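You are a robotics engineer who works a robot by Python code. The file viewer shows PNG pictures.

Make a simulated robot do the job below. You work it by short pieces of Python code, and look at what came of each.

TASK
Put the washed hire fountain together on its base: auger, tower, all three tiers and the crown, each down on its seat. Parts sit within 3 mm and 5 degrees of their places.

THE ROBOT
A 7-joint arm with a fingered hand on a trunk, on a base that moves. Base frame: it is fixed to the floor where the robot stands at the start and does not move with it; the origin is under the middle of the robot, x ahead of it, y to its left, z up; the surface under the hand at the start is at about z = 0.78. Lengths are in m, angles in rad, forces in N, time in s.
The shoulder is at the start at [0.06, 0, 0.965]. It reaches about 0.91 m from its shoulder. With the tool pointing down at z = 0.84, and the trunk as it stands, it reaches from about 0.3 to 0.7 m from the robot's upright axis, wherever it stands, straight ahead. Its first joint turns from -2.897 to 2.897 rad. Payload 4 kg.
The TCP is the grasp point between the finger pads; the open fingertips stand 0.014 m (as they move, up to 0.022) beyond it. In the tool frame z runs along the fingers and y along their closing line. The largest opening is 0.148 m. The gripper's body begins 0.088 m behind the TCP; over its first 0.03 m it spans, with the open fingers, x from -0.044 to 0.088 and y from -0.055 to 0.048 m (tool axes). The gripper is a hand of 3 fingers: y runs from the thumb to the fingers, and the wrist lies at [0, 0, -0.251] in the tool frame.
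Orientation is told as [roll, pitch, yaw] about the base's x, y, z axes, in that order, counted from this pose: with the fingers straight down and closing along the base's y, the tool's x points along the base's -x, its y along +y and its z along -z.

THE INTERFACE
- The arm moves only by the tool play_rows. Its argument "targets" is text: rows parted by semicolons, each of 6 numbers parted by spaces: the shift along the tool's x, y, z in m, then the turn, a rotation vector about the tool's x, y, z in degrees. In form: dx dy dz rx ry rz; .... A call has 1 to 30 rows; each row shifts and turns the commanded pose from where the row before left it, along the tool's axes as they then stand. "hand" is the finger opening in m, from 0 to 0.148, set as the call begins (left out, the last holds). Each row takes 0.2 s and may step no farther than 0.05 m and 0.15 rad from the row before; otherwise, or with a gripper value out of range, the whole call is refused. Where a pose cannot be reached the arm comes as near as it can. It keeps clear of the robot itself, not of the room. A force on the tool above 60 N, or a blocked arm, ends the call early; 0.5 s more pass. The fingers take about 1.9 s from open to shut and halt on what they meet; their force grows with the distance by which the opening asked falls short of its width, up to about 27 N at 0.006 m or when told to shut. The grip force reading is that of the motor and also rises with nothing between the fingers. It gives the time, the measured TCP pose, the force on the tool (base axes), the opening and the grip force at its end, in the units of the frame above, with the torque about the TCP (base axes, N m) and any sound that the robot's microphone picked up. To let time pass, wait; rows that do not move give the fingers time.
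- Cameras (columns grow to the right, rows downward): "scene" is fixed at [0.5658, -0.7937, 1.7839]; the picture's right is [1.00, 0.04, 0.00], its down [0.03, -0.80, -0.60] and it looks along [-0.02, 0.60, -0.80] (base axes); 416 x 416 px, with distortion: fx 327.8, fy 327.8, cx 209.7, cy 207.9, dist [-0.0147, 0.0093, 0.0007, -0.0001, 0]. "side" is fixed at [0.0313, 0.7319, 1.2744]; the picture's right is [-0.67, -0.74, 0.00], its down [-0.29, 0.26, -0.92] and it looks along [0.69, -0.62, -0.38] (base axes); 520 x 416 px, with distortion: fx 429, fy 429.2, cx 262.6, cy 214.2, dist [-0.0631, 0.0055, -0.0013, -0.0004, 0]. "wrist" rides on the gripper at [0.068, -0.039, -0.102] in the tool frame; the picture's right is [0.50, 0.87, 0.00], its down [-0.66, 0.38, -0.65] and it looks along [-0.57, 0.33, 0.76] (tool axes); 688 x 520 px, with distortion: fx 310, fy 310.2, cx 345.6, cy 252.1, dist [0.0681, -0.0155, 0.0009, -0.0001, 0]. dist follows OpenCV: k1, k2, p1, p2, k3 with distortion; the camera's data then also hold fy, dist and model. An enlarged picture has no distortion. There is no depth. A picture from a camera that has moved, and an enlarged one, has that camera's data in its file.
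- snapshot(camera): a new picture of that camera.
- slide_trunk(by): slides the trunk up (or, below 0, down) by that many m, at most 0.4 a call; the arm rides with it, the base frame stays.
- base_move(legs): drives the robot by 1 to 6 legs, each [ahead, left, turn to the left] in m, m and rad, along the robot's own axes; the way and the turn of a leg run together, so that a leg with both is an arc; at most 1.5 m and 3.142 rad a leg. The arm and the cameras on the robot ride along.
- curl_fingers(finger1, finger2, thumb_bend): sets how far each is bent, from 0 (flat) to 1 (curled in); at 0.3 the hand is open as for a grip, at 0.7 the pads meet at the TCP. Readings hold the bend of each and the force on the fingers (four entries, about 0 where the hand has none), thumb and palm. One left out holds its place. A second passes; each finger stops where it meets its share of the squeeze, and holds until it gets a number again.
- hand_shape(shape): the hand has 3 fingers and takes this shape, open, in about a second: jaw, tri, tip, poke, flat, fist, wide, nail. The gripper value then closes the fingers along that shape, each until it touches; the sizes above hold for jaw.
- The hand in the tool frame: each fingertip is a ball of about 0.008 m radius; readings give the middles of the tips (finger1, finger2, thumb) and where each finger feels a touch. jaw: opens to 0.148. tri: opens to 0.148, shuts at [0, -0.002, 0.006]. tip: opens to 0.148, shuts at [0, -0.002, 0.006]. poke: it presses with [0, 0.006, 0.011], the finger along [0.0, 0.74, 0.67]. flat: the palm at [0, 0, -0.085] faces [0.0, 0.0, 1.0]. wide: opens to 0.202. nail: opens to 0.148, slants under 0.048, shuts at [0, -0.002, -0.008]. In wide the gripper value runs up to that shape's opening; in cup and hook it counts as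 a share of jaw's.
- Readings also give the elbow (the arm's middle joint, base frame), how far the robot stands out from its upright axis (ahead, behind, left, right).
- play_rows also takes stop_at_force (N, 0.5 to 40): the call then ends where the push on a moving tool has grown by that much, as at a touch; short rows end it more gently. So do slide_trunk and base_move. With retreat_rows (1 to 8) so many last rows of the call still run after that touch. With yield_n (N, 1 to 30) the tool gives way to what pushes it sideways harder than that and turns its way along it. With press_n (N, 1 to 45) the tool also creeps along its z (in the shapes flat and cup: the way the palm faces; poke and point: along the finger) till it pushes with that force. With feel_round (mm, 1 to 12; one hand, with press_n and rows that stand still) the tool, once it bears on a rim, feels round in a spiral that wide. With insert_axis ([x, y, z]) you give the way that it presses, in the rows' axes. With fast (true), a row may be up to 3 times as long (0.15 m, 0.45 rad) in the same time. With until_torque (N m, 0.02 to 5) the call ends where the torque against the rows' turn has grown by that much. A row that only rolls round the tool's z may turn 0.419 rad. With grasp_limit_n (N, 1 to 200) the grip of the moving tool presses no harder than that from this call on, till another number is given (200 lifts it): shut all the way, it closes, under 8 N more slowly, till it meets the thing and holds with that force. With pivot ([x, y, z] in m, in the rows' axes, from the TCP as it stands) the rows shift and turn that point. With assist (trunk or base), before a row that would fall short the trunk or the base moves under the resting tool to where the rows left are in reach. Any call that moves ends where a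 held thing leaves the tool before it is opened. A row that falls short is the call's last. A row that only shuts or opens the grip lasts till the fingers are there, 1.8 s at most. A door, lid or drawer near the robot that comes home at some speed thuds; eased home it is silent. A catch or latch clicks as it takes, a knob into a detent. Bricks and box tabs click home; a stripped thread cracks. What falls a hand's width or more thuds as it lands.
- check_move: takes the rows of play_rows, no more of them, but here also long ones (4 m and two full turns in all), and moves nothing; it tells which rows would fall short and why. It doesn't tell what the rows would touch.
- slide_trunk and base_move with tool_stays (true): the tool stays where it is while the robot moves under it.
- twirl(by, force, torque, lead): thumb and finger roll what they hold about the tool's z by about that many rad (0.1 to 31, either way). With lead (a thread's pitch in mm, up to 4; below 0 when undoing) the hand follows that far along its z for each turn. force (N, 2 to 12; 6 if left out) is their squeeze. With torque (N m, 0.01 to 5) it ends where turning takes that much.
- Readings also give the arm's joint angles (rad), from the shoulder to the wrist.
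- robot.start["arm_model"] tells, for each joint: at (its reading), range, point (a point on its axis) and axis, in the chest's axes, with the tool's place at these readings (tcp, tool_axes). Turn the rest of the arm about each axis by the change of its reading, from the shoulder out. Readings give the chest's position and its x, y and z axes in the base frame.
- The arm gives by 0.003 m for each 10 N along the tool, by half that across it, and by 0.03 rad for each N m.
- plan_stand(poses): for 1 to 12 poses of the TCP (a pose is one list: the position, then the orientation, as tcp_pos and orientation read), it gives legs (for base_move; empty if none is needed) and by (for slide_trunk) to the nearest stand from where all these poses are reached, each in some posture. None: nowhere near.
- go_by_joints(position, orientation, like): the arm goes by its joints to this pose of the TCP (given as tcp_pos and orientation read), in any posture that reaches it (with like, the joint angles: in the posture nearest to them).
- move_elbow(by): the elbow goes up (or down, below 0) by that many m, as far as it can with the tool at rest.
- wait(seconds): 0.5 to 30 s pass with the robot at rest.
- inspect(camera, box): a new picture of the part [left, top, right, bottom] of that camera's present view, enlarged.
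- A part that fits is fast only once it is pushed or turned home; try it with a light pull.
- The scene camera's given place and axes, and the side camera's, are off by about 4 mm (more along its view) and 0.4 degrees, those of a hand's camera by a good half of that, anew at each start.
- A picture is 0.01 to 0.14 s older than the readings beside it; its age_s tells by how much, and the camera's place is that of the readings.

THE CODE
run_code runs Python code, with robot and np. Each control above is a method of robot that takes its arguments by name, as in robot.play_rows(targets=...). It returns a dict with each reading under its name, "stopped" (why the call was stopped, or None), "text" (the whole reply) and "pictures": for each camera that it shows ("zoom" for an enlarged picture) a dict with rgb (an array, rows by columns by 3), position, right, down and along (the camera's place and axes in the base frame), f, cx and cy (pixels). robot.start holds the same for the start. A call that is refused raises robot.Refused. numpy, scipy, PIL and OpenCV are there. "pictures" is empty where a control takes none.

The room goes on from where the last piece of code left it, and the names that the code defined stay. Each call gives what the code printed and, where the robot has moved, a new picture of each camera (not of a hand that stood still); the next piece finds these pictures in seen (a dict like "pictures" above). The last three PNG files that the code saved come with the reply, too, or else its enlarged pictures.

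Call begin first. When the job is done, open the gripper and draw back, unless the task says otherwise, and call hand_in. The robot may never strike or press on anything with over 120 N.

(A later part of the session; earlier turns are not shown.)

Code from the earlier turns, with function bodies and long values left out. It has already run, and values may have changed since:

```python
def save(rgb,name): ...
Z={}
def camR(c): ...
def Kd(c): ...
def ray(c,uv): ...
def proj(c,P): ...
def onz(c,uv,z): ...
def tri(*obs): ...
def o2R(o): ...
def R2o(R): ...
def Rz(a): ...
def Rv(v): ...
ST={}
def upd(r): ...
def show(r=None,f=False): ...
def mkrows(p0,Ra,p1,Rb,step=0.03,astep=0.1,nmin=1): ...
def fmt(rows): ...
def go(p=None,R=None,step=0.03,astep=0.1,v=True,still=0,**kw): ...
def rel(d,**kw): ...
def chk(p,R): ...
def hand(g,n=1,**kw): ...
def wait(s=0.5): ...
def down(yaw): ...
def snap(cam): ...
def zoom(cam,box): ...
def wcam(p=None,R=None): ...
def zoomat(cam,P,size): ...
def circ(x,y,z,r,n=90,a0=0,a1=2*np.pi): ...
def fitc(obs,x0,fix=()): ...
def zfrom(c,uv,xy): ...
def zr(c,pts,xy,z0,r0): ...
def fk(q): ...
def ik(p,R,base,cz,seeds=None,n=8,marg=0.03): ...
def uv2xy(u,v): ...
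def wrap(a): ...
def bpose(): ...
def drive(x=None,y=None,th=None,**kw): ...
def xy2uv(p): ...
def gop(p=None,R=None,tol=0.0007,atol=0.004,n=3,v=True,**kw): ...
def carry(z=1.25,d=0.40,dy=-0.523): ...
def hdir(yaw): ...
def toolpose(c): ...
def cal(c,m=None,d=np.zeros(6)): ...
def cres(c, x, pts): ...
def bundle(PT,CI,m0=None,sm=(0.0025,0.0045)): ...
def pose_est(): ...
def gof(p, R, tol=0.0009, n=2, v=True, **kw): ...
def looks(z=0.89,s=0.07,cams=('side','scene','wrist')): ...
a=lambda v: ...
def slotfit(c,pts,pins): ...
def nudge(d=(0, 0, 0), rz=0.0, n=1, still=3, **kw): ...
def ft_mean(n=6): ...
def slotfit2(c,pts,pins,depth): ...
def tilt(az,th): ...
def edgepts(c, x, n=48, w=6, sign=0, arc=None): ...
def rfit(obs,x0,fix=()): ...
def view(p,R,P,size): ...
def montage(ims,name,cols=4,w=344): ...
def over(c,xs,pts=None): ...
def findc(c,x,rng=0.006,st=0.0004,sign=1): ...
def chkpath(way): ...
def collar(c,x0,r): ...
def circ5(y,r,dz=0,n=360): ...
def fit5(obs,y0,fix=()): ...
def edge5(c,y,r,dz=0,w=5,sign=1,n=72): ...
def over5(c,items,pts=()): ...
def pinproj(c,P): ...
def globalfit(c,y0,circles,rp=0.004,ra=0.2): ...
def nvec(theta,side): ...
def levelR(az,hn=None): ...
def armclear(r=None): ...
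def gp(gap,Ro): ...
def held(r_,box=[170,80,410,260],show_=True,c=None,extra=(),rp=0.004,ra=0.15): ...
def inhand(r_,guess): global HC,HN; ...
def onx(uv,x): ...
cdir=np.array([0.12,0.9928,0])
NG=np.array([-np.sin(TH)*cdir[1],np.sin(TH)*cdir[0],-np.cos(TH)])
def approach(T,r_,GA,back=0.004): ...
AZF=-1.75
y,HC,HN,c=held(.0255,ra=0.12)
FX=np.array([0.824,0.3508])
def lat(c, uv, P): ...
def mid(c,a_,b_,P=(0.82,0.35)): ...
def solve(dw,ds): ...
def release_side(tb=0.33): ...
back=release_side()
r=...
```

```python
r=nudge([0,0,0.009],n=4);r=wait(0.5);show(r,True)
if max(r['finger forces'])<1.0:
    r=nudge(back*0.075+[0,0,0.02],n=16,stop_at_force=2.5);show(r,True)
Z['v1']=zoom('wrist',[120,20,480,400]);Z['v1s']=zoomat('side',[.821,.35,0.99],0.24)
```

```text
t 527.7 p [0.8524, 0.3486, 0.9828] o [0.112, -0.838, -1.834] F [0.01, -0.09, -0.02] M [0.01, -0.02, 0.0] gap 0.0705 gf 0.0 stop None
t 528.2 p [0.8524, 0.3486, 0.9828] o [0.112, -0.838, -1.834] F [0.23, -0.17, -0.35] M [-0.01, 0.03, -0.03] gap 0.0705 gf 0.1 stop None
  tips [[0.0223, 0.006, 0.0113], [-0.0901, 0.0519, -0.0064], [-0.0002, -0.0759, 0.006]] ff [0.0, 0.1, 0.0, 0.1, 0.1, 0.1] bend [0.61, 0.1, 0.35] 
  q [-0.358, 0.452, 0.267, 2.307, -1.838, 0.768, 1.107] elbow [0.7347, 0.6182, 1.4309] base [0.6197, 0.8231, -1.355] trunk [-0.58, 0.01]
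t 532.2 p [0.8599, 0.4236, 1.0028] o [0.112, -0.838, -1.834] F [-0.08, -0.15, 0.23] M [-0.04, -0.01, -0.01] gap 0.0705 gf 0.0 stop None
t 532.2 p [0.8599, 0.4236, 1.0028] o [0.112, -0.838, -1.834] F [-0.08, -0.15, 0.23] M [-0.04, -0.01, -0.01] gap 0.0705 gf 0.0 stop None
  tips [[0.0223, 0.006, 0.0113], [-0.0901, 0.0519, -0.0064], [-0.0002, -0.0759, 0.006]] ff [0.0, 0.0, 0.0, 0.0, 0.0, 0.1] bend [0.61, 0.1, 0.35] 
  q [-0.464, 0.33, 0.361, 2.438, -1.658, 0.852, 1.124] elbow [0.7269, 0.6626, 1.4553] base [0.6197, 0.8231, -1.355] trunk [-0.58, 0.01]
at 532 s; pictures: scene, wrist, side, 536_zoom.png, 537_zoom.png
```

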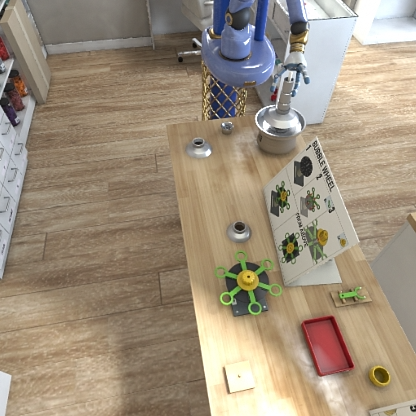

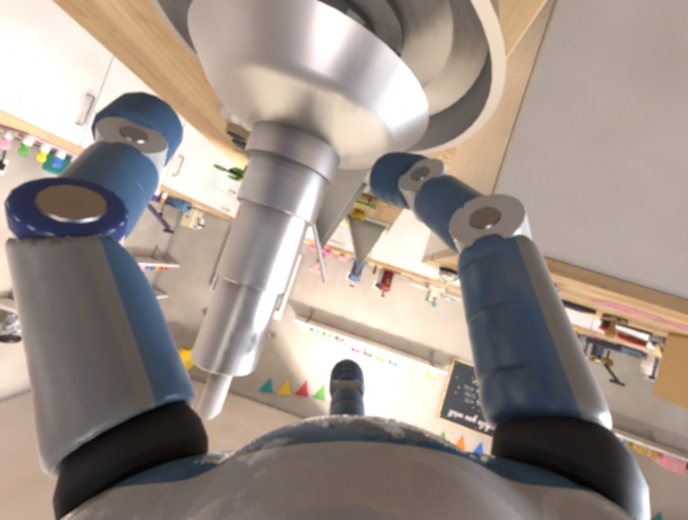

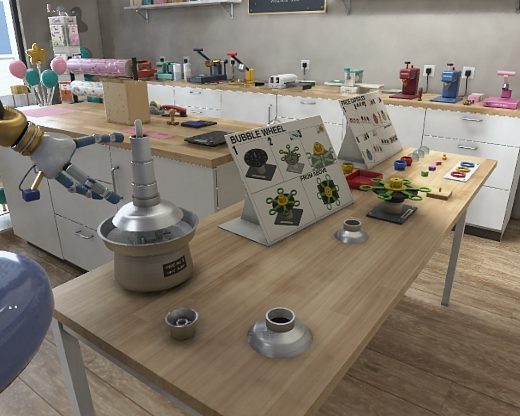

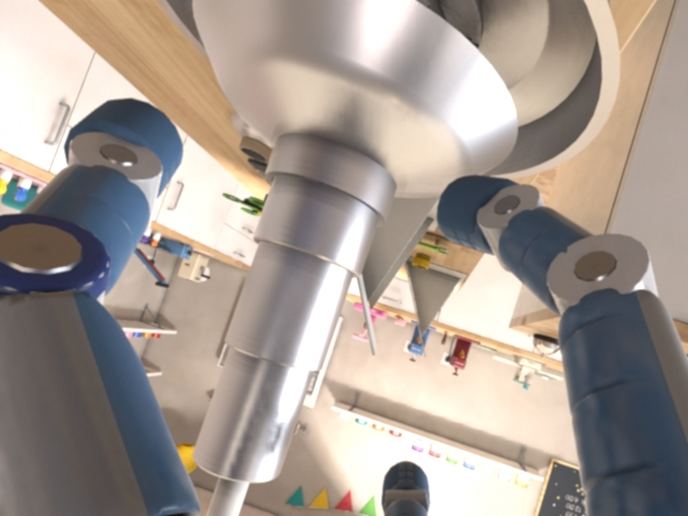

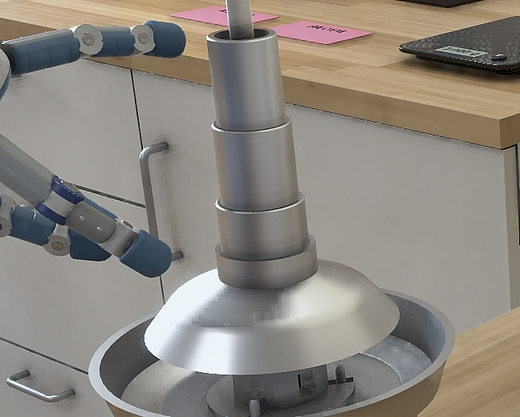

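```python
r=nudge(back*0.02+[0,0,0.17],n=12,still=0);print(armclear())
AZ=-1.45;RG=levelR(AZ,NG);MID=np.array([0.4764,0.291,0.8236]);GA=np.array([0.0033,-0.0275,0.007])
r=go([0.66,0.40,1.16],levelR(-1.65,NG),step=0.02,astep=0.04);print(armclear(),r['joint angles'])
r=go(MID+[0,0,0.15]-RG@GA,RG,step=0.02,astep=0.04);print(armclear(),r['joint angles'],r['elbow'])
r=upd(robot.curl_fingers(finger1=0.6,finger2=0.1,thumb_bend=0.33));r=wait(1.0)
r=upd(robot.curl_fingers(finger1=0.685));r=wait(1.0);show(r,True)
r=gof(MID+[0,0,0.04]-RG@GA,RG,step=0.012,n=1);show(r,True)
c=cal(zoomat('wrist',MID,0.10));x,e,pts=findc(c,[*MID,0.0224],rng=0.005,st=0.0005);print(x,e,len(pts),rfit([(c,pts)],[*MID,.0223],fix=(3,)))
save(over(c,[x],pts),'m.png')
```

```text
t 535.1 p [0.8622, 0.4414, 1.1705] o [0.112, -0.838, -1.834] F [0.2, 0.2, -0.1] M [-0.02, 0.02, -0.01] gap 0.0705 gf 0.2 stop None
0.254
t 537.9 p [0.6588, 0.4019, 1.1632] o [0.136, -0.824, -1.754] F [0.5, 0.3, -0.5] M [-0.03, -0.01, -0.02] gap 0.0705 gf 0.1 stop None
  err 0.0039 0.0071
0.27 [-0.344, -0.496, -0.29, 2.562, -0.981, 0.384, -0.396]
t 538.2 p [0.6588, 0.4019, 1.1633] o [0.136, -0.824, -1.754] F [0.1, 0.1, 0.5] M [0.03, -0.02, -0.03] gap 0.0705 gf 0.0 stop None
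  !! out of reach, approached as far as the arm can: row 1 (row 1: joint 4 at its end (1 is at the shoulder); short by 0.02 m and 0.017 rad)
  err 0.2604 0.2035
0.27 [-0.342, -0.496, -0.288, 2.562, -0.983, 0.384, -0.394] [0.5547, 0.8673, 1.4582]
t 542.2 p [0.6588, 0.4019, 1.1633] o [0.136, -0.824, -1.754] F [0.07, 0.18, 0.3] M [0.02, -0.04, 0.01] gap 0.0692 gf 0.0 stop None
  tips [[0.0106, 0.0068, 0.006], [-0.0901, 0.0519, -0.0064], [-0.0005, -0.0775, 0.0058]] ff [0.0, 0.0, 0.1, 0.0, 0.0, 0.0] bend [0.68, 0.1, 0.35] 
  q [-0.342, -0.496, -0.286, 2.562, -0.983, 0.384, -0.394] elbow [0.5547, 0.8673, 1.4582] base [0.6197, 0.8231, -1.355] trunk [-0.58, 0.01]
t 543.3 p [0.6569, 0.4005, 1.161] o [0.136, -0.824, -1.754] F [0.31, -0.03, 0.14] M [0.03, -0.03, 0.0] gap 0.0692 gf 0.0 stop None
t 543.3 p [0.6569, 0.4005, 1.161] o [0.136, -0.824, -1.754] F [0.31, -0.03, 0.14] M [0.03, -0.03, 0.0] gap 0.0692 gf 0.0 stop None
  tips [[0.0106, 0.0068, 0.006], [-0.0901, 0.0519, -0.0064], [-0.0005, -0.0775, 0.0058]] ff [0.0, 0.0, 0.0, 0.0, 0.1, 0.0] bend [0.68, 0.1, 0.35] 
  q [-0.333, -0.483, -0.295, 2.564, -0.995, 0.365, -0.391] elbow [0.5558, 0.8687, 1.459] base [0.6197, 0.8231, -1.355] trunk [-0.58, 0.01]
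Traceback (most recent call last):
  File "code90", line 9, in <module>
    c=cal(zoomat('wrist',MID,0.10));x,e,pts=findc(c,[*MID,0.0224],rng=0.005,st=0.0005);print(x,e,len(pts),rfit([(c,pts)],[*MID,.0223],fix=(3,)))
          ~~~~~~^^^^^^^^^^^^^^^^^^
  File "code6", line 59, in zoomat
    return zoom(cam,[uv[0]-h,uv[1]-h,uv[0]+h,uv[1]+h])
  File "code6", line 48, in zoom
    c=robot.inspect(camera=cam,box=b)['pictures']['zoom'];c['tp']=ST['p'].copy();c['tR']=ST['R'].copy();c['cam']=cam;return c
      ~~~~~~~~~~~~~^^^^^^^^^^^^^^^^^^
Refused: -265 is not a number from 0 to 520
at 543 s; pictures: scene, wrist, side
```

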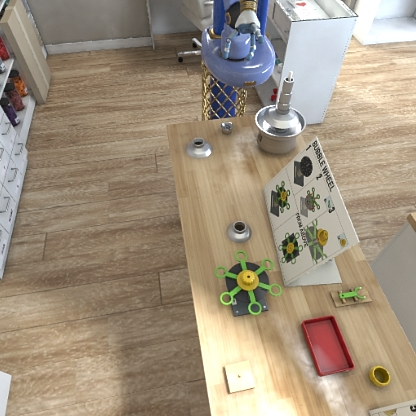

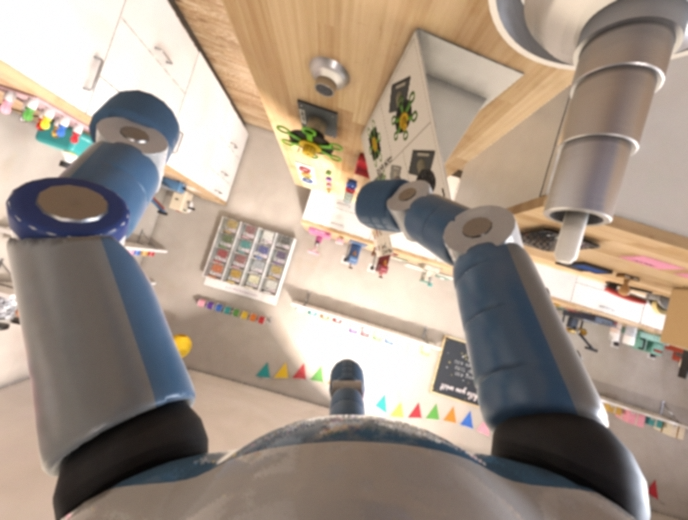

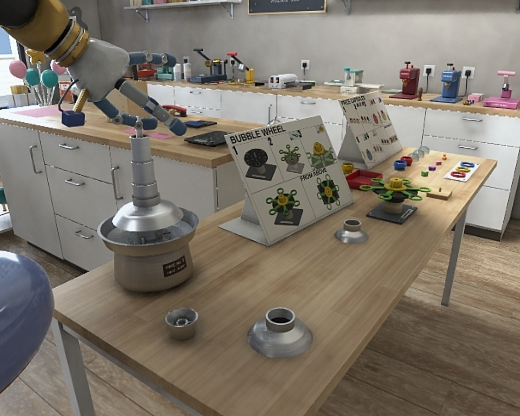

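```python
way=[(np.array([0.62,0.28,1.14]),levelR(-1.65,NG)),(MID+[0,-0.02,0.15]-RG@GA,RG),(MID+[0,0,0.04]-RG@GA,RG),(MID+[0,0,-0.008]-RG@GA,RG)]
t=chkpath(way);print(t)
assert t.startswith('every')
for p_,R_ in way[:2]:
    r=go(p_,R_,step=0.02,astep=0.04);print(armclear(),r['joint angles'],r['elbow']);assert 'out of reach' not in r['text']
r=upd(robot.curl_fingers(thumb_bend=0.3));r=wait(0.5)
r=gof(*way[2],step=0.012,n=1);show(r,True)
c=cal(zoomat('wrist',MID,0.10));x,e,pts=findc(c,[*MID,0.0224],rng=0.005,st=0.0005);print(x,e,len(pts),rfit([(c,pts)],[*MID,.0223],fix=(3,)))
save(over(c,[x],pts),'m.png')
```

```text
10
every row is in reach
fingertips at the last pose, as now bent (base frame): [[0.509, 0.301, 0.813], [0.555, 0.248, 0.9], [0.427, 0.284, 0.814]]
t 545.4 p [0.6207, 0.28, 1.1375] o [0.133, -0.824, -1.743] F [0.4, 0.7, 0.5] M [0.03, -0.01, 0.01] gap 0.0692 gf 0.1 stop None
  err 0.0026 0.0079
0.237 [-0.867, -0.075, -1.086, 2.283, -0.572, 0.073, -0.932] [0.6068, 0.7398, 1.482]
t 547.8 p [0.5033, 0.2752, 0.985] o [0.132, -0.831, -1.551] F [0.7, 0.1, 0.2] M [0.02, 0.01, -0.04] gap 0.0692 gf 0.0 stop None
  err 0.0028 0.0036
0.344 [-1.744, -0.606, -2.347, 2.26, -0.688, -0.251, -1.548] [0.4446, 0.6574, 1.4044]
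t 553.2 p [0.5035, 0.2975, 0.873] o [0.133, -0.83, -1.543] F [0.25, -0.18, -0.13] M [0.01, 0.03, -0.02] gap 0.0743 gf 0.0 stop None
t 553.2 p [0.5035, 0.2975, 0.873] o [0.133, -0.83, -1.543] F [0.25, -0.18, -0.13] M [0.01, 0.03, -0.02] gap 0.0743 gf 0.0 stop None
  tips [[0.0106, 0.0068, 0.006], [-0.0901, 0.0519, -0.0064], [0.0001, -0.0829, 0.0066]] ff [0.0, 0.0, 0.1, 0.1, 0.0, 0.0] bend [0.68, 0.1, 0.31] 
  q [-1.784, -0.941, -2.477, 2.271, -0.407, -0.464, -2.086] elbow [0.3783, 0.6257, 1.3176] base [0.6197, 0.8231, -1.355] trunk [-0.58, 0.01]
[0.4764 0.2914 0.8236 0.0223] 0.06 48 (array([0.4764, 0.2916, 0.8237, 0.0223]), 0.06)
at 553 s; pictures: scene, wrist, side, m.png
```

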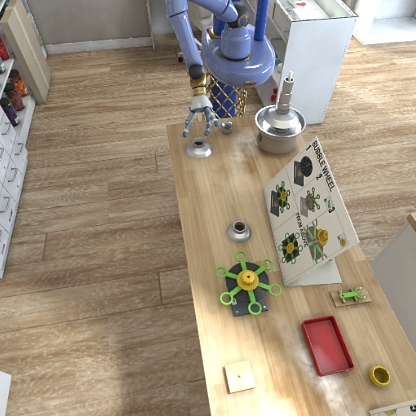

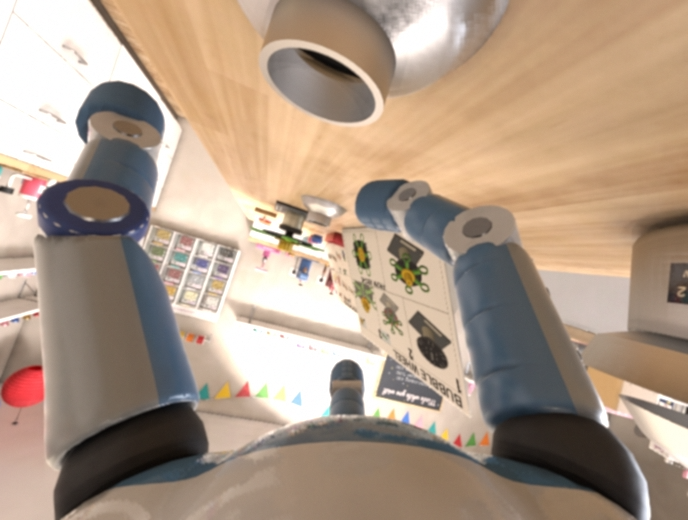

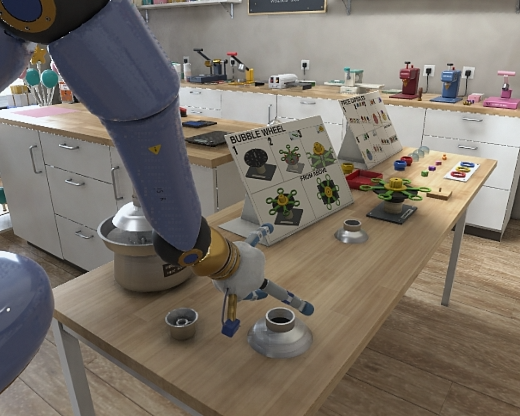

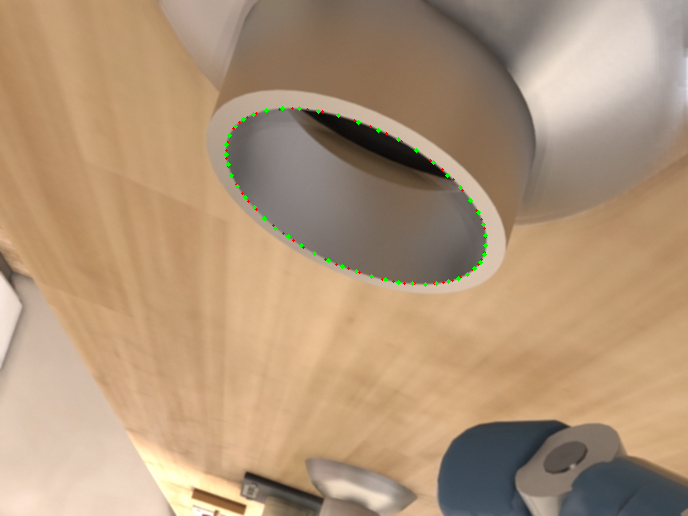

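```python
P_=np.array([0.45,0.24,1.25]);R_=tilt(-1.6,0.5)
print(chk(P_,R_))
r=nudge([0,0,0.08],n=4,still=0)
r=go(P_,R_,step=0.02,astep=0.04);print(armclear(),r['joint angles'],r['elbow'])
q,e=ik(P_,R_,bpose(),1.144,seeds=[0.6,0.1,0.1,1.8,0,0.8,-1.6],n=1);print(q,e)
```

```text
every row is in reach
fingertips at the last pose, as now bent (base frame): [[0.456, 0.245, 1.239], [0.5, 0.162, 1.299], [0.367, 0.239, 1.245]]
t 554.5 p [0.5045, 0.2972, 0.9532] o [0.13, -0.828, -1.543] F [0.1, 0.2, -0.4] M [0.02, 0.02, -0.01] gap 0.0743 gf 0.1 stop None
t 558.1 p [0.4498, 0.2379, 1.2505] o [-0.004, -0.499, -1.597] F [1.2, -0.1, 0.0] M [0.0, 0.03, 0.01] gap 0.0743 gf 0.1 stop None
  err 0.0022 0.0038
0.453 [-1.773, -0.379, -2.122, 1.414, -0.257, 1.03, -1.712] [0.5129, 0.6756, 1.4543]
[ 0.7432  0.2459  0.1401  1.4144  0.165   1.0197 -1.9945] 6.805394522966682e-08
at 558 s; pictures: scene, wrist, side
```

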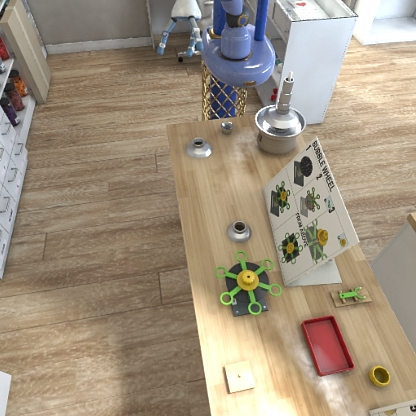

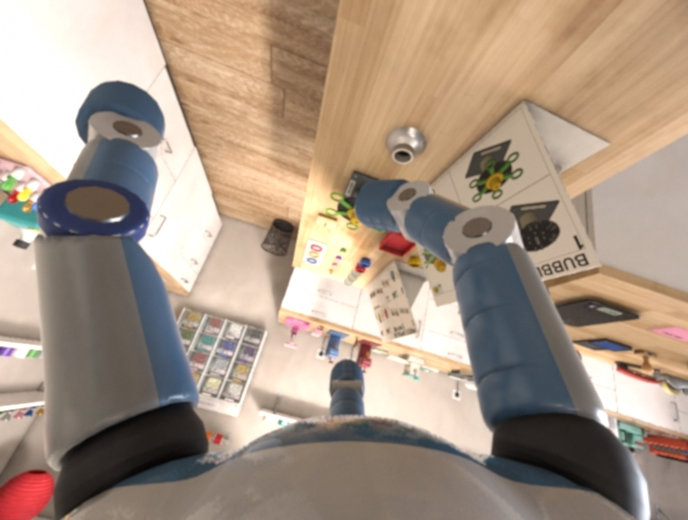

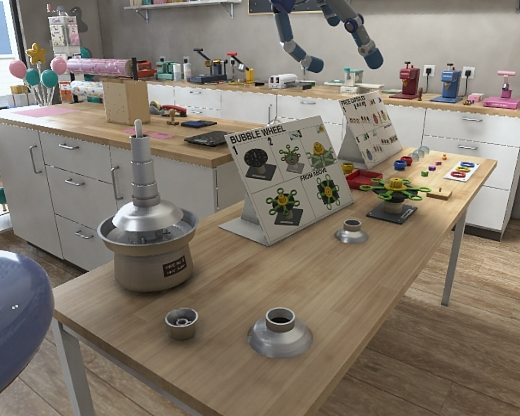

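```python
r=upd(robot.go_by_joints(position=[float(v) for v in P_],orientation=[float(v) for v in R2o(R_)],like=[float(v) for v in q]));show(r,True)
for p_,R2_ in [(np.array([0.48,0.17,1.05]),levelR(-1.55,NG)),(MID+[0,-0.04,0.10]-RG@GA,RG)]:
    r=go(p_,R2_,step=0.02,astep=0.04);print(armclear(),r['joint angles'],r['elbow']);assert 'out of reach' not in r['text']
MID=np.array([0.4764,0.2914,0.8236])
y,hc,hn,c,want=approach(MID,.0223,GA)
```

```text
t 562.2 p [0.4494, 0.2402, 1.2502] o [-0.003, -0.501, -1.593] F [0.8, 0.1, 0.0] M [-0.03, -0.03, -0.02] gap 0.0743 gf 0.0 stop None
  tips [[0.0107, 0.0063, 0.0062], [-0.0901, 0.0519, -0.0064], [0.0001, -0.0829, 0.0066]] ff [0.1, 0.1, 0.0, 0.0, 0.0, 0.1] bend [0.68, 0.1, 0.31] 
  q [0.682, 0.241, 0.065, 1.421, 0.19, 1.019, -2.014] elbow [0.5823, 0.6594, 1.4641] base [0.6197, 0.8231, -1.355] trunk [-0.58, 0.01]
t 564.9 p [0.4799, 0.1701, 1.0492] o [0.136, -0.827, -1.664] F [0.5, 0.2, -0.1] M [-0.02, -0.02, -0.01] gap 0.0743 gf 0.0 stop None
0.362 [1.166, 0.602, 0.719, 1.883, 0.681, 0.045, -2.683] [0.4708, 0.6197, 1.4045]
t 567.0 p [0.5021, 0.257, 0.9351] o [0.128, -0.835, -1.54] F [0.5, 0.0, 0.6] M [-0.01, -0.02, 0.01] gap 0.0743 gf 0.0 stop None
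  err 0.002 0.0076
0.345 [1.497, 0.941, 0.963, 2.192, 0.18, -0.278, -2.637] [0.3653, 0.6523, 1.3236]
t 571.0 p [0.5082, 0.2987, 0.8535] o [0.129, -0.831, -1.552] F [-0.43, -0.03, 0.45] M [-0.02, -0.02, -0.01] gap 0.0743 gf 0.0 stop None
t 573.2 p [0.5038, 0.2981, 0.8277] o [0.131, -0.832, -1.541] F [0.01, -0.29, 0.38] M [0.0, 0.01, 0.0] gap 0.0743 gf 0.1 stop None
  err 0.0027 0.0064
held [0.4759 0.2885 0.8236 0.015  0.002 ] -4.07 0.16 27 in hand [-0.0024 -0.0293  0.0049] theta 48.8 side 5.1
move [-0.002  -0.0025 -0.0021]
t 575.0 p [0.5023, 0.2975, 0.8258] o [0.131, -0.832, -1.541] F [0.0, -0.09, 0.23] M [0.02, -0.02, 0.0] gap 0.0743 gf 0.2 stop None
t 575.0 p [0.5023, 0.2975, 0.8258] o [0.131, -0.832, -1.541] F [0.0, -0.09, 0.23] M [0.02, -0.02, 0.0] gap 0.0743 gf 0.2 stop None
  tips [[0.0107, 0.0063, 0.0062], [-0.0901, 0.0519, -0.0064], [0.0001, -0.0829, 0.0066]] ff [0.1, 0.1, 0.1, 0.0, 0.0, 0.1] bend [0.68, 0.1, 0.31] 
  q [1.489, 1.21, 0.78, 2.208, -0.159, -0.469, -2.562] elbow [0.3276, 0.6454, 1.2386] base [0.6197, 0.8231, -1.355] trunk [-0.58, 0.01]
held [0.4763 0.2898 0.8237 0.0083 0.0059] -4.09 0.14 46 in hand [-0.0026 -0.0265  0.0025] theta 48.5 side 5.3
left [-0.0004  0.0003  0.0005]
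at 575 s; pictures: scene, wrist, side, held.png
```

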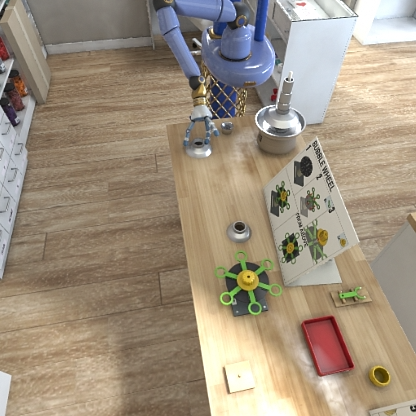

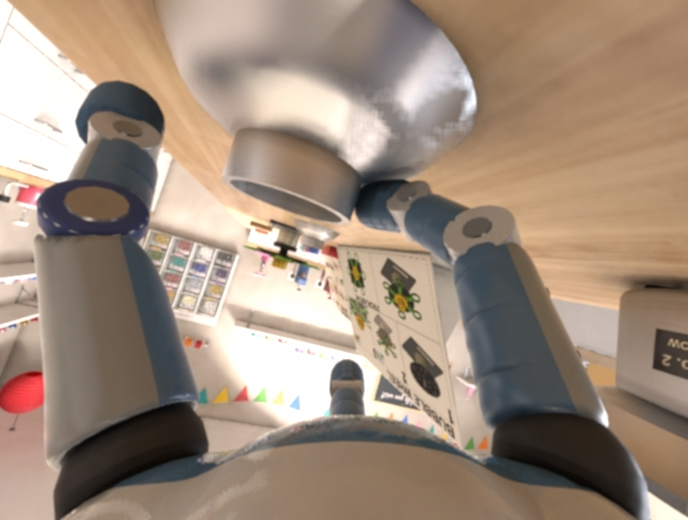

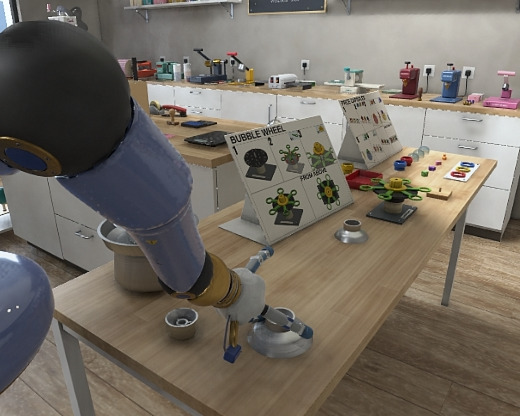

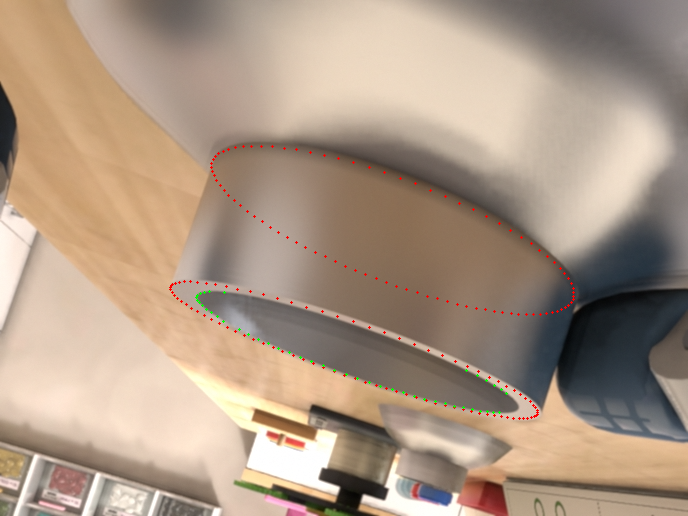

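```python
r=nudge([0,0,0],still=0,grasp_limit_n=11)
r=upd(robot.curl_fingers(finger1=0.69,thumb_bend=0.395));show(r,True)
r=upd(robot.curl_fingers(finger1=0.71,thumb_bend=0.535));r=wait(1.0);show(r,True);print(r.get('touch'))
if r['finger forces'][4]>6:
    r=nudge([0,0,0.02],n=6);show(r,True)
    HC=hc+[0,0.006,0.002];HN=hn
    y,HC,HN,c=held(.0223,ra=0.08)
```

```text
t 575.3 p [0.5023, 0.2975, 0.8258] o [0.131, -0.832, -1.541] F [0.12, -0.11, 0.36] M [0.02, 0.03, 0.03] gap 0.0751 gf 0.0 stop None
t 576.6 p [0.5023, 0.2975, 0.8258] o [0.131, -0.832, -1.541] F [0.44, 0.22, -0.1] M [-0.02, 0.0, -0.03] gap 0.0644 gf 0.2 stop None
  tips [[0.0091, 0.0053, 0.0059], [-0.0901, 0.0519, -0.0064], [-0.0005, -0.0742, 0.0068]] ff [0.2, 0.0, 0.1, 0.1, 0.0, 0.0] bend [0.69, 0.1, 0.37] 
  q [1.489, 1.21, 0.78, 2.208, -0.159, -0.469, -2.562] elbow [0.3276, 0.6454, 1.2386] base [0.6197, 0.8231, -1.355] trunk [-0.58, 0.01]
t 578.8 p [0.5023, 0.2974, 0.8256] o [0.132, -0.831, -1.541] F [-0.38, 0.11, 0.26] M [0.01, -0.02, -0.03] gap 0.0459 gf 8.0 stop None
  tips [[0.0049, 0.0091, 0.0062], [-0.0901, 0.0519, -0.0064], [0.0001, -0.0513, 0.0093]] ff [7.9, 0.0, 0.0, 0.0, 7.8, 0.1] bend [0.69, 0.1, 0.51] 
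  q [1.489, 1.211, 0.778, 2.208, -0.159, -0.469, -2.562] elbow [0.3276, 0.6454, 1.2386] base [0.6197, 0.8231, -1.355] trunk [-0.58, 0.01]
[[0.0046, 0.004, 0.0051], None, [0.0002, -0.0462, 0.0092]]
t 580.7 p [0.5015, 0.2952, 0.8463] o [0.13, -0.833, -1.544] F [-0.06, 0.3, -0.74] M [-0.01, -0.03, 0.03] gap 0.0459 gf 7.8 stop None
t 580.7 p [0.5015, 0.2952, 0.8463] o [0.13, -0.833, -1.544] F [-0.06, 0.3, -0.74] M [-0.01, -0.03, 0.03] gap 0.0459 gf 7.8 stop None
  tips [[0.0049, 0.0091, 0.0062], [-0.0901, 0.0519, -0.0064], [0.0001, -0.0513, 0.0093]] ff [7.8, 0.0, 0.1, 0.1, 7.9, 0.1] bend [0.69, 0.1, 0.51] 
  q [1.494, 1.148, 0.801, 2.231, -0.138, -0.447, -2.536] elbow [0.3318, 0.6454, 1.2581] base [0.6197, 0.8231, -1.355] trunk [-0.58, 0.01]
held [ 0.4807  0.2897  0.8439 -0.0049 -0.0074] -3.9 0.17 42 in hand [-0.0021 -0.0205  0.0018] theta 47.7 side 4.7
at 581 s; pictures: scene, wrist, side, held.png
```

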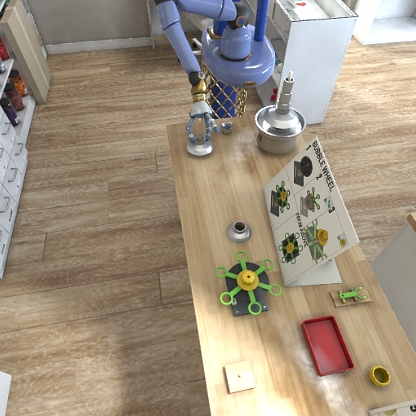

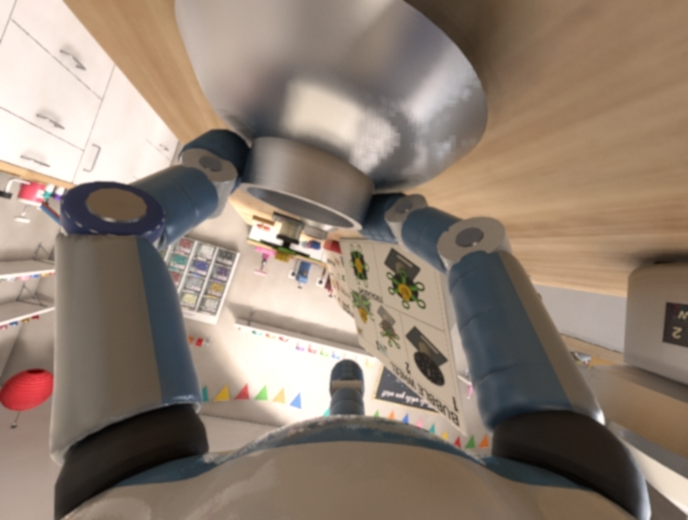

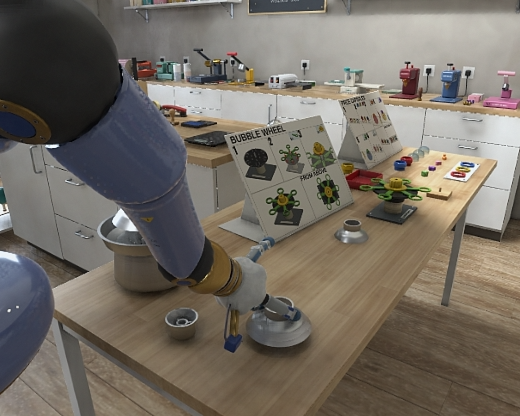

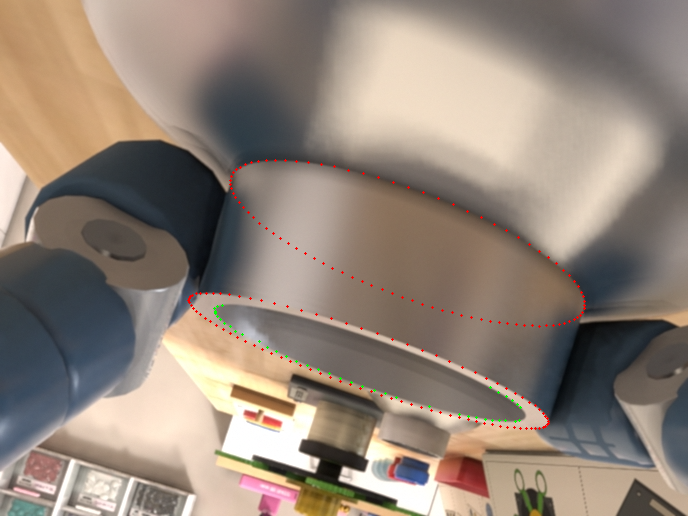

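```python
way=[([0.49,0.27,0.90],-1.45),([0.58,0.15,0.97],-1.42),([0.62,0.19,1.11],-1.55),([0.68,0.26,1.20],AZF)]
way=[(np.array(P_)-levelR(az)@HC,levelR(az)) for P_,az in way]
t=chkpath(way);print(t);assert t.startswith('every')
for p_,R_ in way:
    r=go(p_,R_,step=0.012,astep=0.04);print(r['joint angles'],armclear(),r['finger forces'])
    assert 'out of reach' not in r['text'] and not r['stopped']
r=wait(0.5)
y,HC,HN,c=held(.0223,ra=0.12)
RL=levelR(AZF)
print(chkpath([(np.array([0.824,0.351,1.20])-RL@HC,RL),(np.array([0.824,0.351,1.01])-RL@HC,RL)]))
```

```text
10
every row is in reach
fingertips at the last pose, as now bent (base frame): [[0.712, 0.256, 1.193], [0.738, 0.196, 1.275], [0.651, 0.261, 1.19]]
t 582.2 p [0.5127, 0.2756, 0.8996] o [0.12, -0.824, -1.532] F [0.5, -0.7, -0.3] M [0.01, -0.04, -0.02] gap 0.0459 gf 7.8 stop None
  err 0.0033 0.0078
[1.449, 0.977, 0.871, 2.244, 0.003, -0.377, -2.498] 0.335 [7.7, 0.0, 0.0, 0.0, 7.9, 0.0]
t 585.4 p [0.598, 0.1551, 0.9713] o [0.124, -0.827, -1.518] F [0.5, -0.2, -0.6] M [0.0, -0.02, 0.0] gap 0.0459 gf 8.2 stop None
[0.949, 0.782, 0.721, 1.939, 0.302, -0.202, -2.365] 0.263 [7.8, 0.1, 0.0, 0.0, 7.8, 0.0]
t 588.4 p [0.6403, 0.1929, 1.1129] o [0.12, -0.832, -1.642] F [0.1, -1.2, -0.5] M [-0.01, -0.02, 0.01] gap 0.0457 gf 7.8 stop None
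[0.468, 0.251, 0.262, 2.035, 0.641, 0.035, -2.208] 0.217 [7.8, 0.0, 0.0, 0.0, 7.8, 0.0]
t 591.0 p [0.6993, 0.2587, 1.1992] o [0.123, -0.827, -1.84] F [-0.3, -0.3, -1.2] M [0.0, -0.06, 0.01] gap 0.0457 gf 7.8 stop None
  err 0.0026 0.002
[-1.662, 0.227, -1.761, 2.063, -0.021, 0.314, -1.129] 0.208 [7.8, 0.1, 0.1, 0.0, 7.8, 0.1]
held [ 0.6786  0.2566  1.1976  0.0004 -0.008 ] -3.96 0.13 50 in hand [-0.003  -0.0198  0.0042] theta 47.7 side 4.3
7
every row is in reach
fingertips at the last pose, as now bent (base frame): [[0.854, 0.351, 1.007], [0.881, 0.291, 1.089], [0.794, 0.356, 1.004]]
at 591 s; pictures: scene, wrist, side, held.png
```

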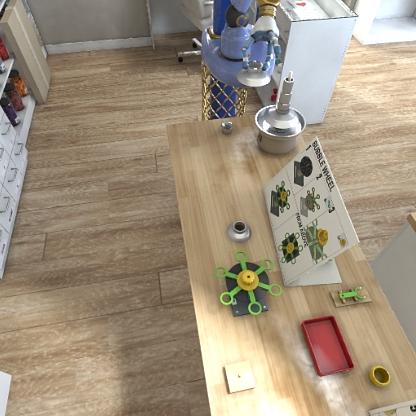

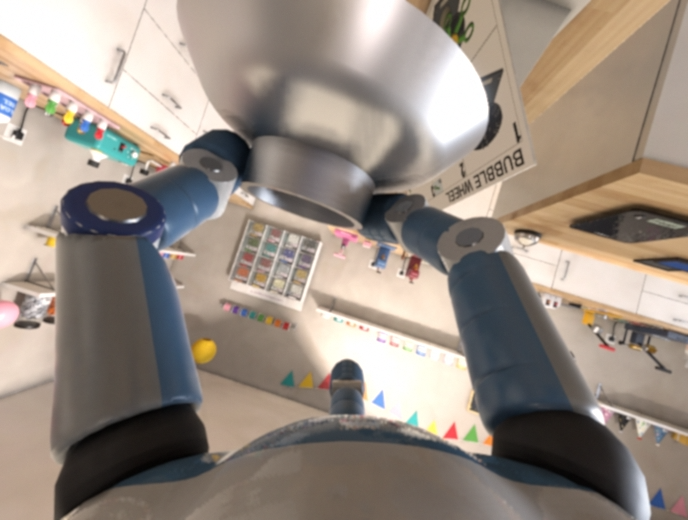

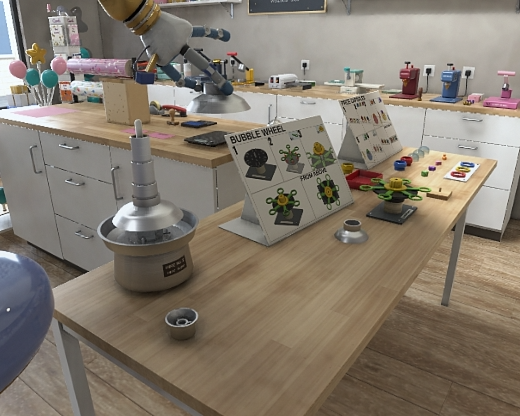

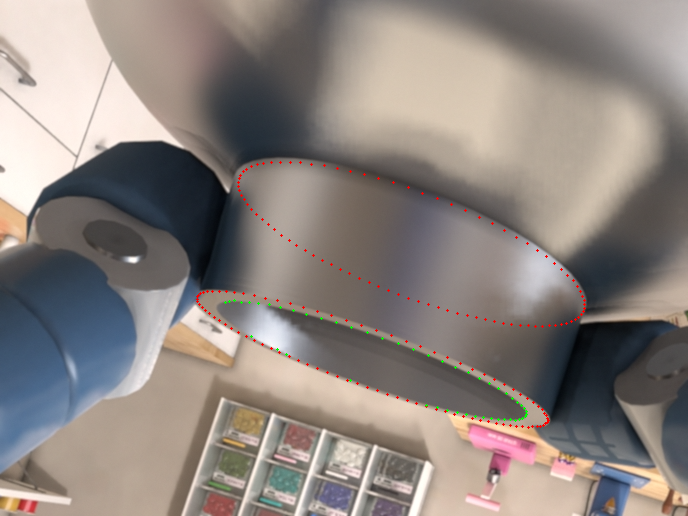

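```python
HC=np.array([-0.0022,-0.0204,0.0021])
r=gof(np.array([0.8235,0.3495,1.19])-RL@HC,RL,step=0.012,n=1);print(r['joint angles'],armclear(),r['elbow']);assert 'out of reach' not in r['text']
r=nudge([0,0,-0.068],n=16,stop_at_force=2.5);print(r['joint angles'],armclear(),r['elbow'])
Z['w1']=zoom('wrist',[190,110,400,270]);Z['w1s']=zoomat('side',[.821,.35,1.09],0.12)
print(ST['p']+ST['R']@HC)
```

```text
t 596.0 p [0.8439, 0.3484, 1.1911] o [0.112, -0.829, -1.831] F [-0.04, -0.3, -0.87] M [-0.01, -0.04, 0.03] gap 0.0457 gf 8.2 stop None
[-2.004, 0.579, -1.808, 2.098, 0.147, 0.482, -0.881] 0.201 [0.7942, 0.8432, 1.4292]
t 600.0 p [0.8428, 0.3494, 1.1239] o [0.11, -0.829, -1.83] F [0.01, 0.08, -1.08] M [-0.02, -0.01, -0.01] gap 0.0458 gf 7.4 stop None
[-1.878, 0.613, -1.616, 2.217, 0.183, 0.291, -0.831] 0.151 [0.8129, 0.826, 1.42]
[0.8222 0.35   1.1226]
at 600 s; pictures: scene, wrist, side, 597_zoom.png, 598_zoom.png
```

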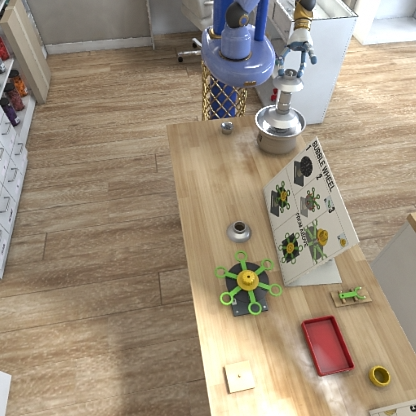

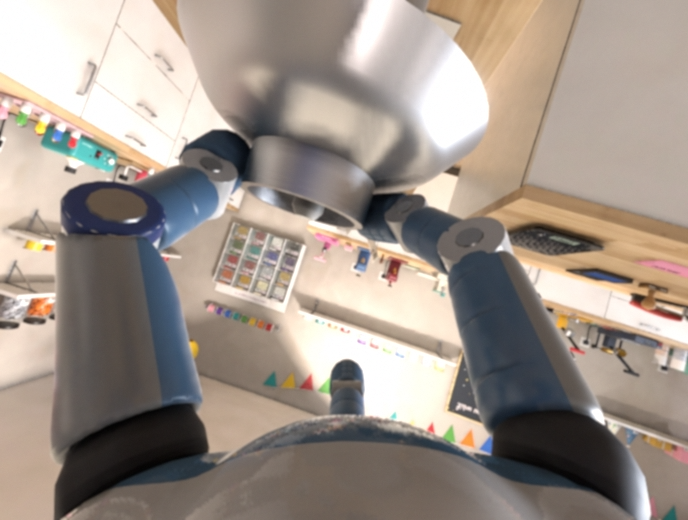

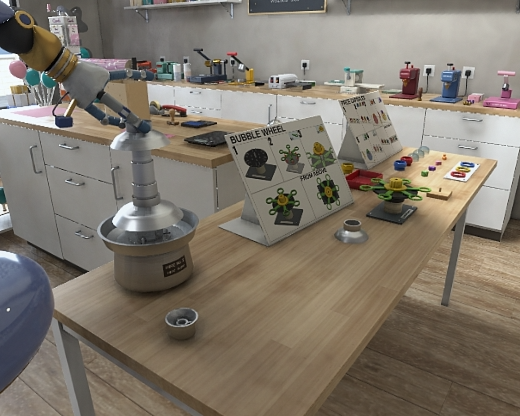

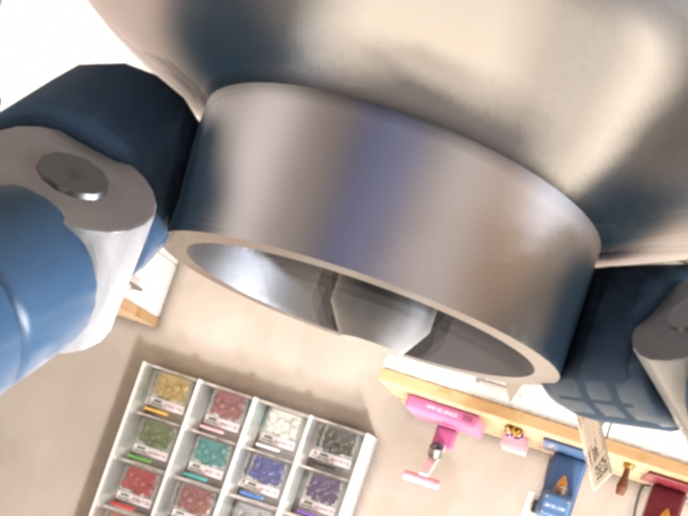

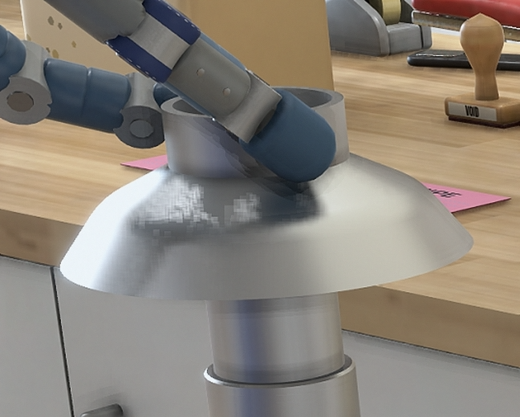

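```python
cw=cal(Z['w1']);cs=Z['w1s']
a1=mid(cw,(162,239),(560,376),FX);a1b=mid(cw,(203,112),(600,245),FX);a2=mid(cw,(332,300),(431,332),FX);print('wrist collar',a1,a1b,'tip',a2)
b1=mid(cs,(161,105),(343,97));b1b=mid(cs,(60,268),(473,243));b2=mid(cs,(204,375),(356,366));print('side collar',b1,'rim',b1b,'tower',b2)
d=solve(a2[0]-(a1[0]+a1b[0])/2,b2[0]-(b1[0]+b1b[0])/2);print(d)
r=nudge(d,n=3)
r=nudge([0,0,-0.053],n=20,stop_at_force=2.5);print(ST['p']+ST['R']@HC,armclear(),r['finger forces'],r['joint angles'])
Z['w3']=zoom('wrist',[190,110,400,270]);Z['w3s']=zoomat('side',[.821,.35,1.075],0.07)
```

```text
wrist collar (1.67, -25.21) (2.0, -25.27) tip (-0.15, -6.39)
side collar (-0.0, 25.4) rim (0.08, 58.82) tower (-0.62, 22.02)
[ 0.002  -0.0002  0.    ]
t 601.3 p [0.8443, 0.349, 1.1242] o [0.11, -0.829, -1.83] F [-0.04, 0.04, -0.94] M [-0.01, -0.02, 0.03] gap 0.0458 gf 8.4 stop None
t 606.1 p [0.8448, 0.3472, 1.0706] o [0.11, -0.829, -1.83] F [0.16, 0.07, -0.57] M [-0.01, 0.0, -0.03] gap 0.0458 gf 7.5 stop None
[0.8242 0.3478 1.0693] 0.121 [7.7, 0.0, 0.0, 0.1, 7.8, 0.1] [-1.738, 0.656, -1.422, 2.274, 0.225, 0.143, -0.789]
at 606 s; pictures: scene, wrist, side, 602_zoom.png, 603_zoom.png
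```

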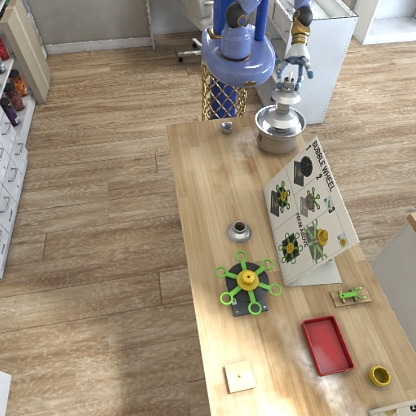

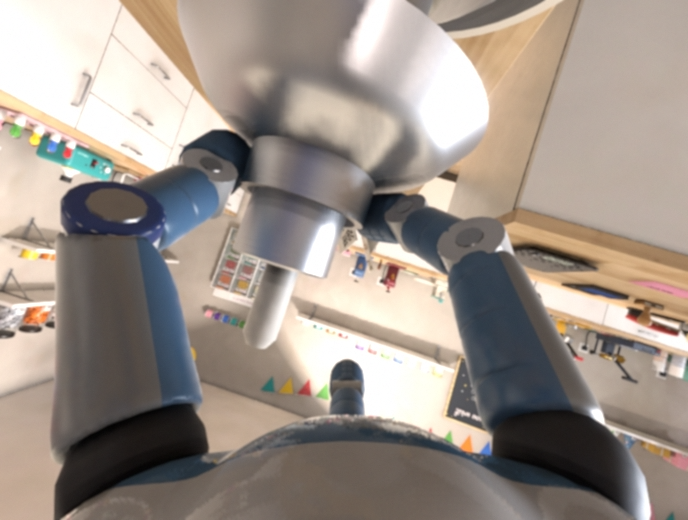

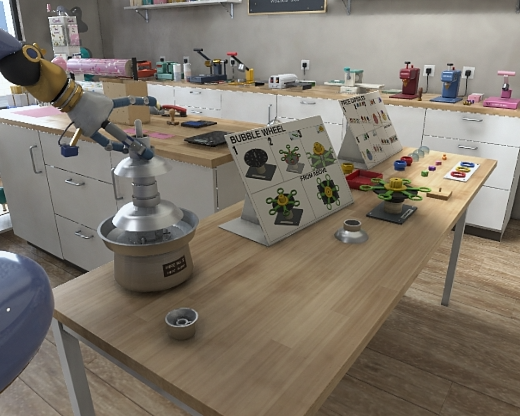

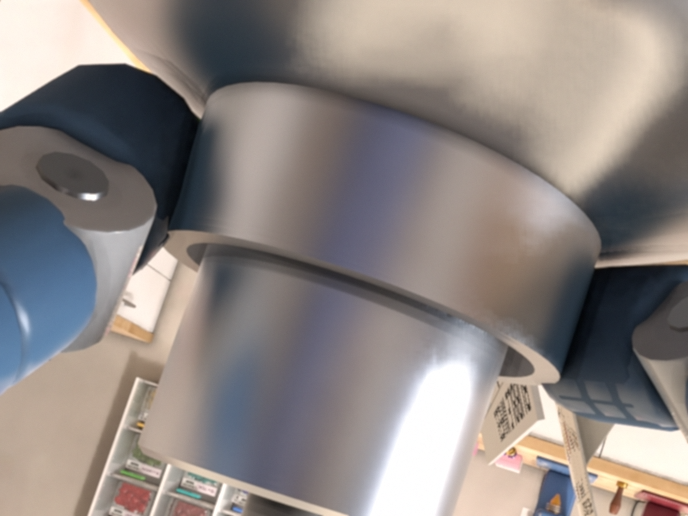

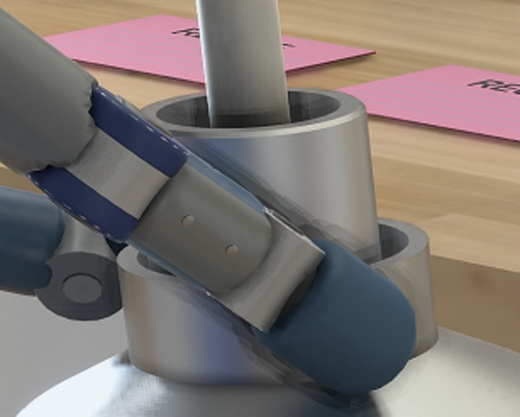

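```python
cw=cal(Z['w3']);cs=Z['w3s']
a1=mid(cw,(163,240),(560,376),FX);a1b=mid(cw,(203,112),(600,245),FX);a2=mid(cw,(196,278),(500,375),FX);a2b=mid(cw,(139,445),(455,510),FX);print('wrist collar',a1,a1b,'tower',a2,a2b)
b1=mid(cs,(117,258),(429,240));b1b=mid(cs,(129,355),(438,335));b2=mid(cs,(138,118),(367,110));print('side collar',b1,b1b,'tower',b2,lat(cs,(378,225),(.82,.35))*1e3)
d=solve((a2[0]+a2b[0])/2-(a1[0]+a1b[0])/2,b2[0]-(b1[0]+b1b[0])/2);print(d)
r=nudge(d,n=2)
r=nudge([0,0,-0.015],n=16,stop_at_force=2.5);print(ST['p']+ST['R']@HC,r['finger forces'])
if not r['stopped']:
    r=nudge([0,0,-0.022],n=16,stop_at_force=3.5);print(ST['p']+ST['R']@HC,r['finger forces'],armclear())
if not r['stopped']:
    r=nudge([0,0,-0.021],n=22,stop_at_force=4);print(ST['p']+ST['R']@HC,r['finger forces'],armclear())
r=wait(0.5);show(r,True)
Z['w3']=zoom('wrist',[190,110,400,270]);Z['w3s']=zoomat('side',[.821,.35,1.02],0.2)
```

```text
wrist collar (-0.2, -24.83) (0.2, -24.96) tower (0.96, -18.96) (0.93, -18.84)
side collar (0.93, 25.54) (0.9, 25.51) tower (-0.05, 18.5) 18.318678704943714
[-0.0009  0.0015  0.    ]
t 607.2 p [0.8435, 0.3474, 1.0723] o [0.11, -0.829, -1.83] F [-0.03, 0.01, -0.86] M [0.01, -0.02, 0.02] gap 0.0458 gf 8.7 stop None
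t 611.2 p [0.8438, 0.3502, 1.0568] o [0.11, -0.829, -1.83] F [0.07, 0.01, -0.95] M [0.0, 0.03, 0.0] gap 0.0458 gf 7.9 stop None
[0.8232 0.3508 1.0555] [7.8, 0.1, 0.0, 0.1, 7.9, 0.1]
t 615.2 p [0.8455, 0.3489, 1.0348] o [0.11, -0.829, -1.83] F [-0.04, 0.12, -0.63] M [0.01, -0.01, 0.0] gap 0.0458 gf 7.3 stop None
[0.8249 0.3495 1.0335] [7.8, 0.1, 0.1, 0.1, 7.7, 0.1] 0.115
t 619.9 p [0.8436, 0.3501, 1.019] o [0.107, -0.83, -1.827] F [-0.9, -0.9, 2.4] M [0.02, 0.08, 0.05] gap 0.0457 gf 8.0 stop stopped in row 21: the force on the tool changed by as much as was asked; the commanded pose now lies on the row's line, as far along as the tool got
[0.823  0.3507 1.0177] [7.9, 0.1, 0.0, 0.0, 8.3, 0.0] 0.115
t 620.4 p [0.8436, 0.3501, 1.019] o [0.107, -0.83, -1.827] F [-0.25, -0.31, 2.04] M [-0.02, 0.05, -0.01] gap 0.0457 gf 8.2 stop None
  tips [[0.0049, 0.0091, 0.0062], [-0.0901, 0.0519, -0.0064], [0.0001, -0.0516, 0.0087]] ff [8.0, 0.0, 0.0, 0.0, 8.2, 0.0] bend [0.7, 0.1, 0.51] 
  q [-1.613, 0.721, -1.236, 2.321, 0.264, 0.0, -0.738] elbow [0.8638, 0.7894, 1.3907] base [0.6197, 0.8231, -1.355] trunk [-0.58, 0.01]
at 620 s; pictures: scene, wrist, side, 610_zoom.png, 611_zoom.png
```

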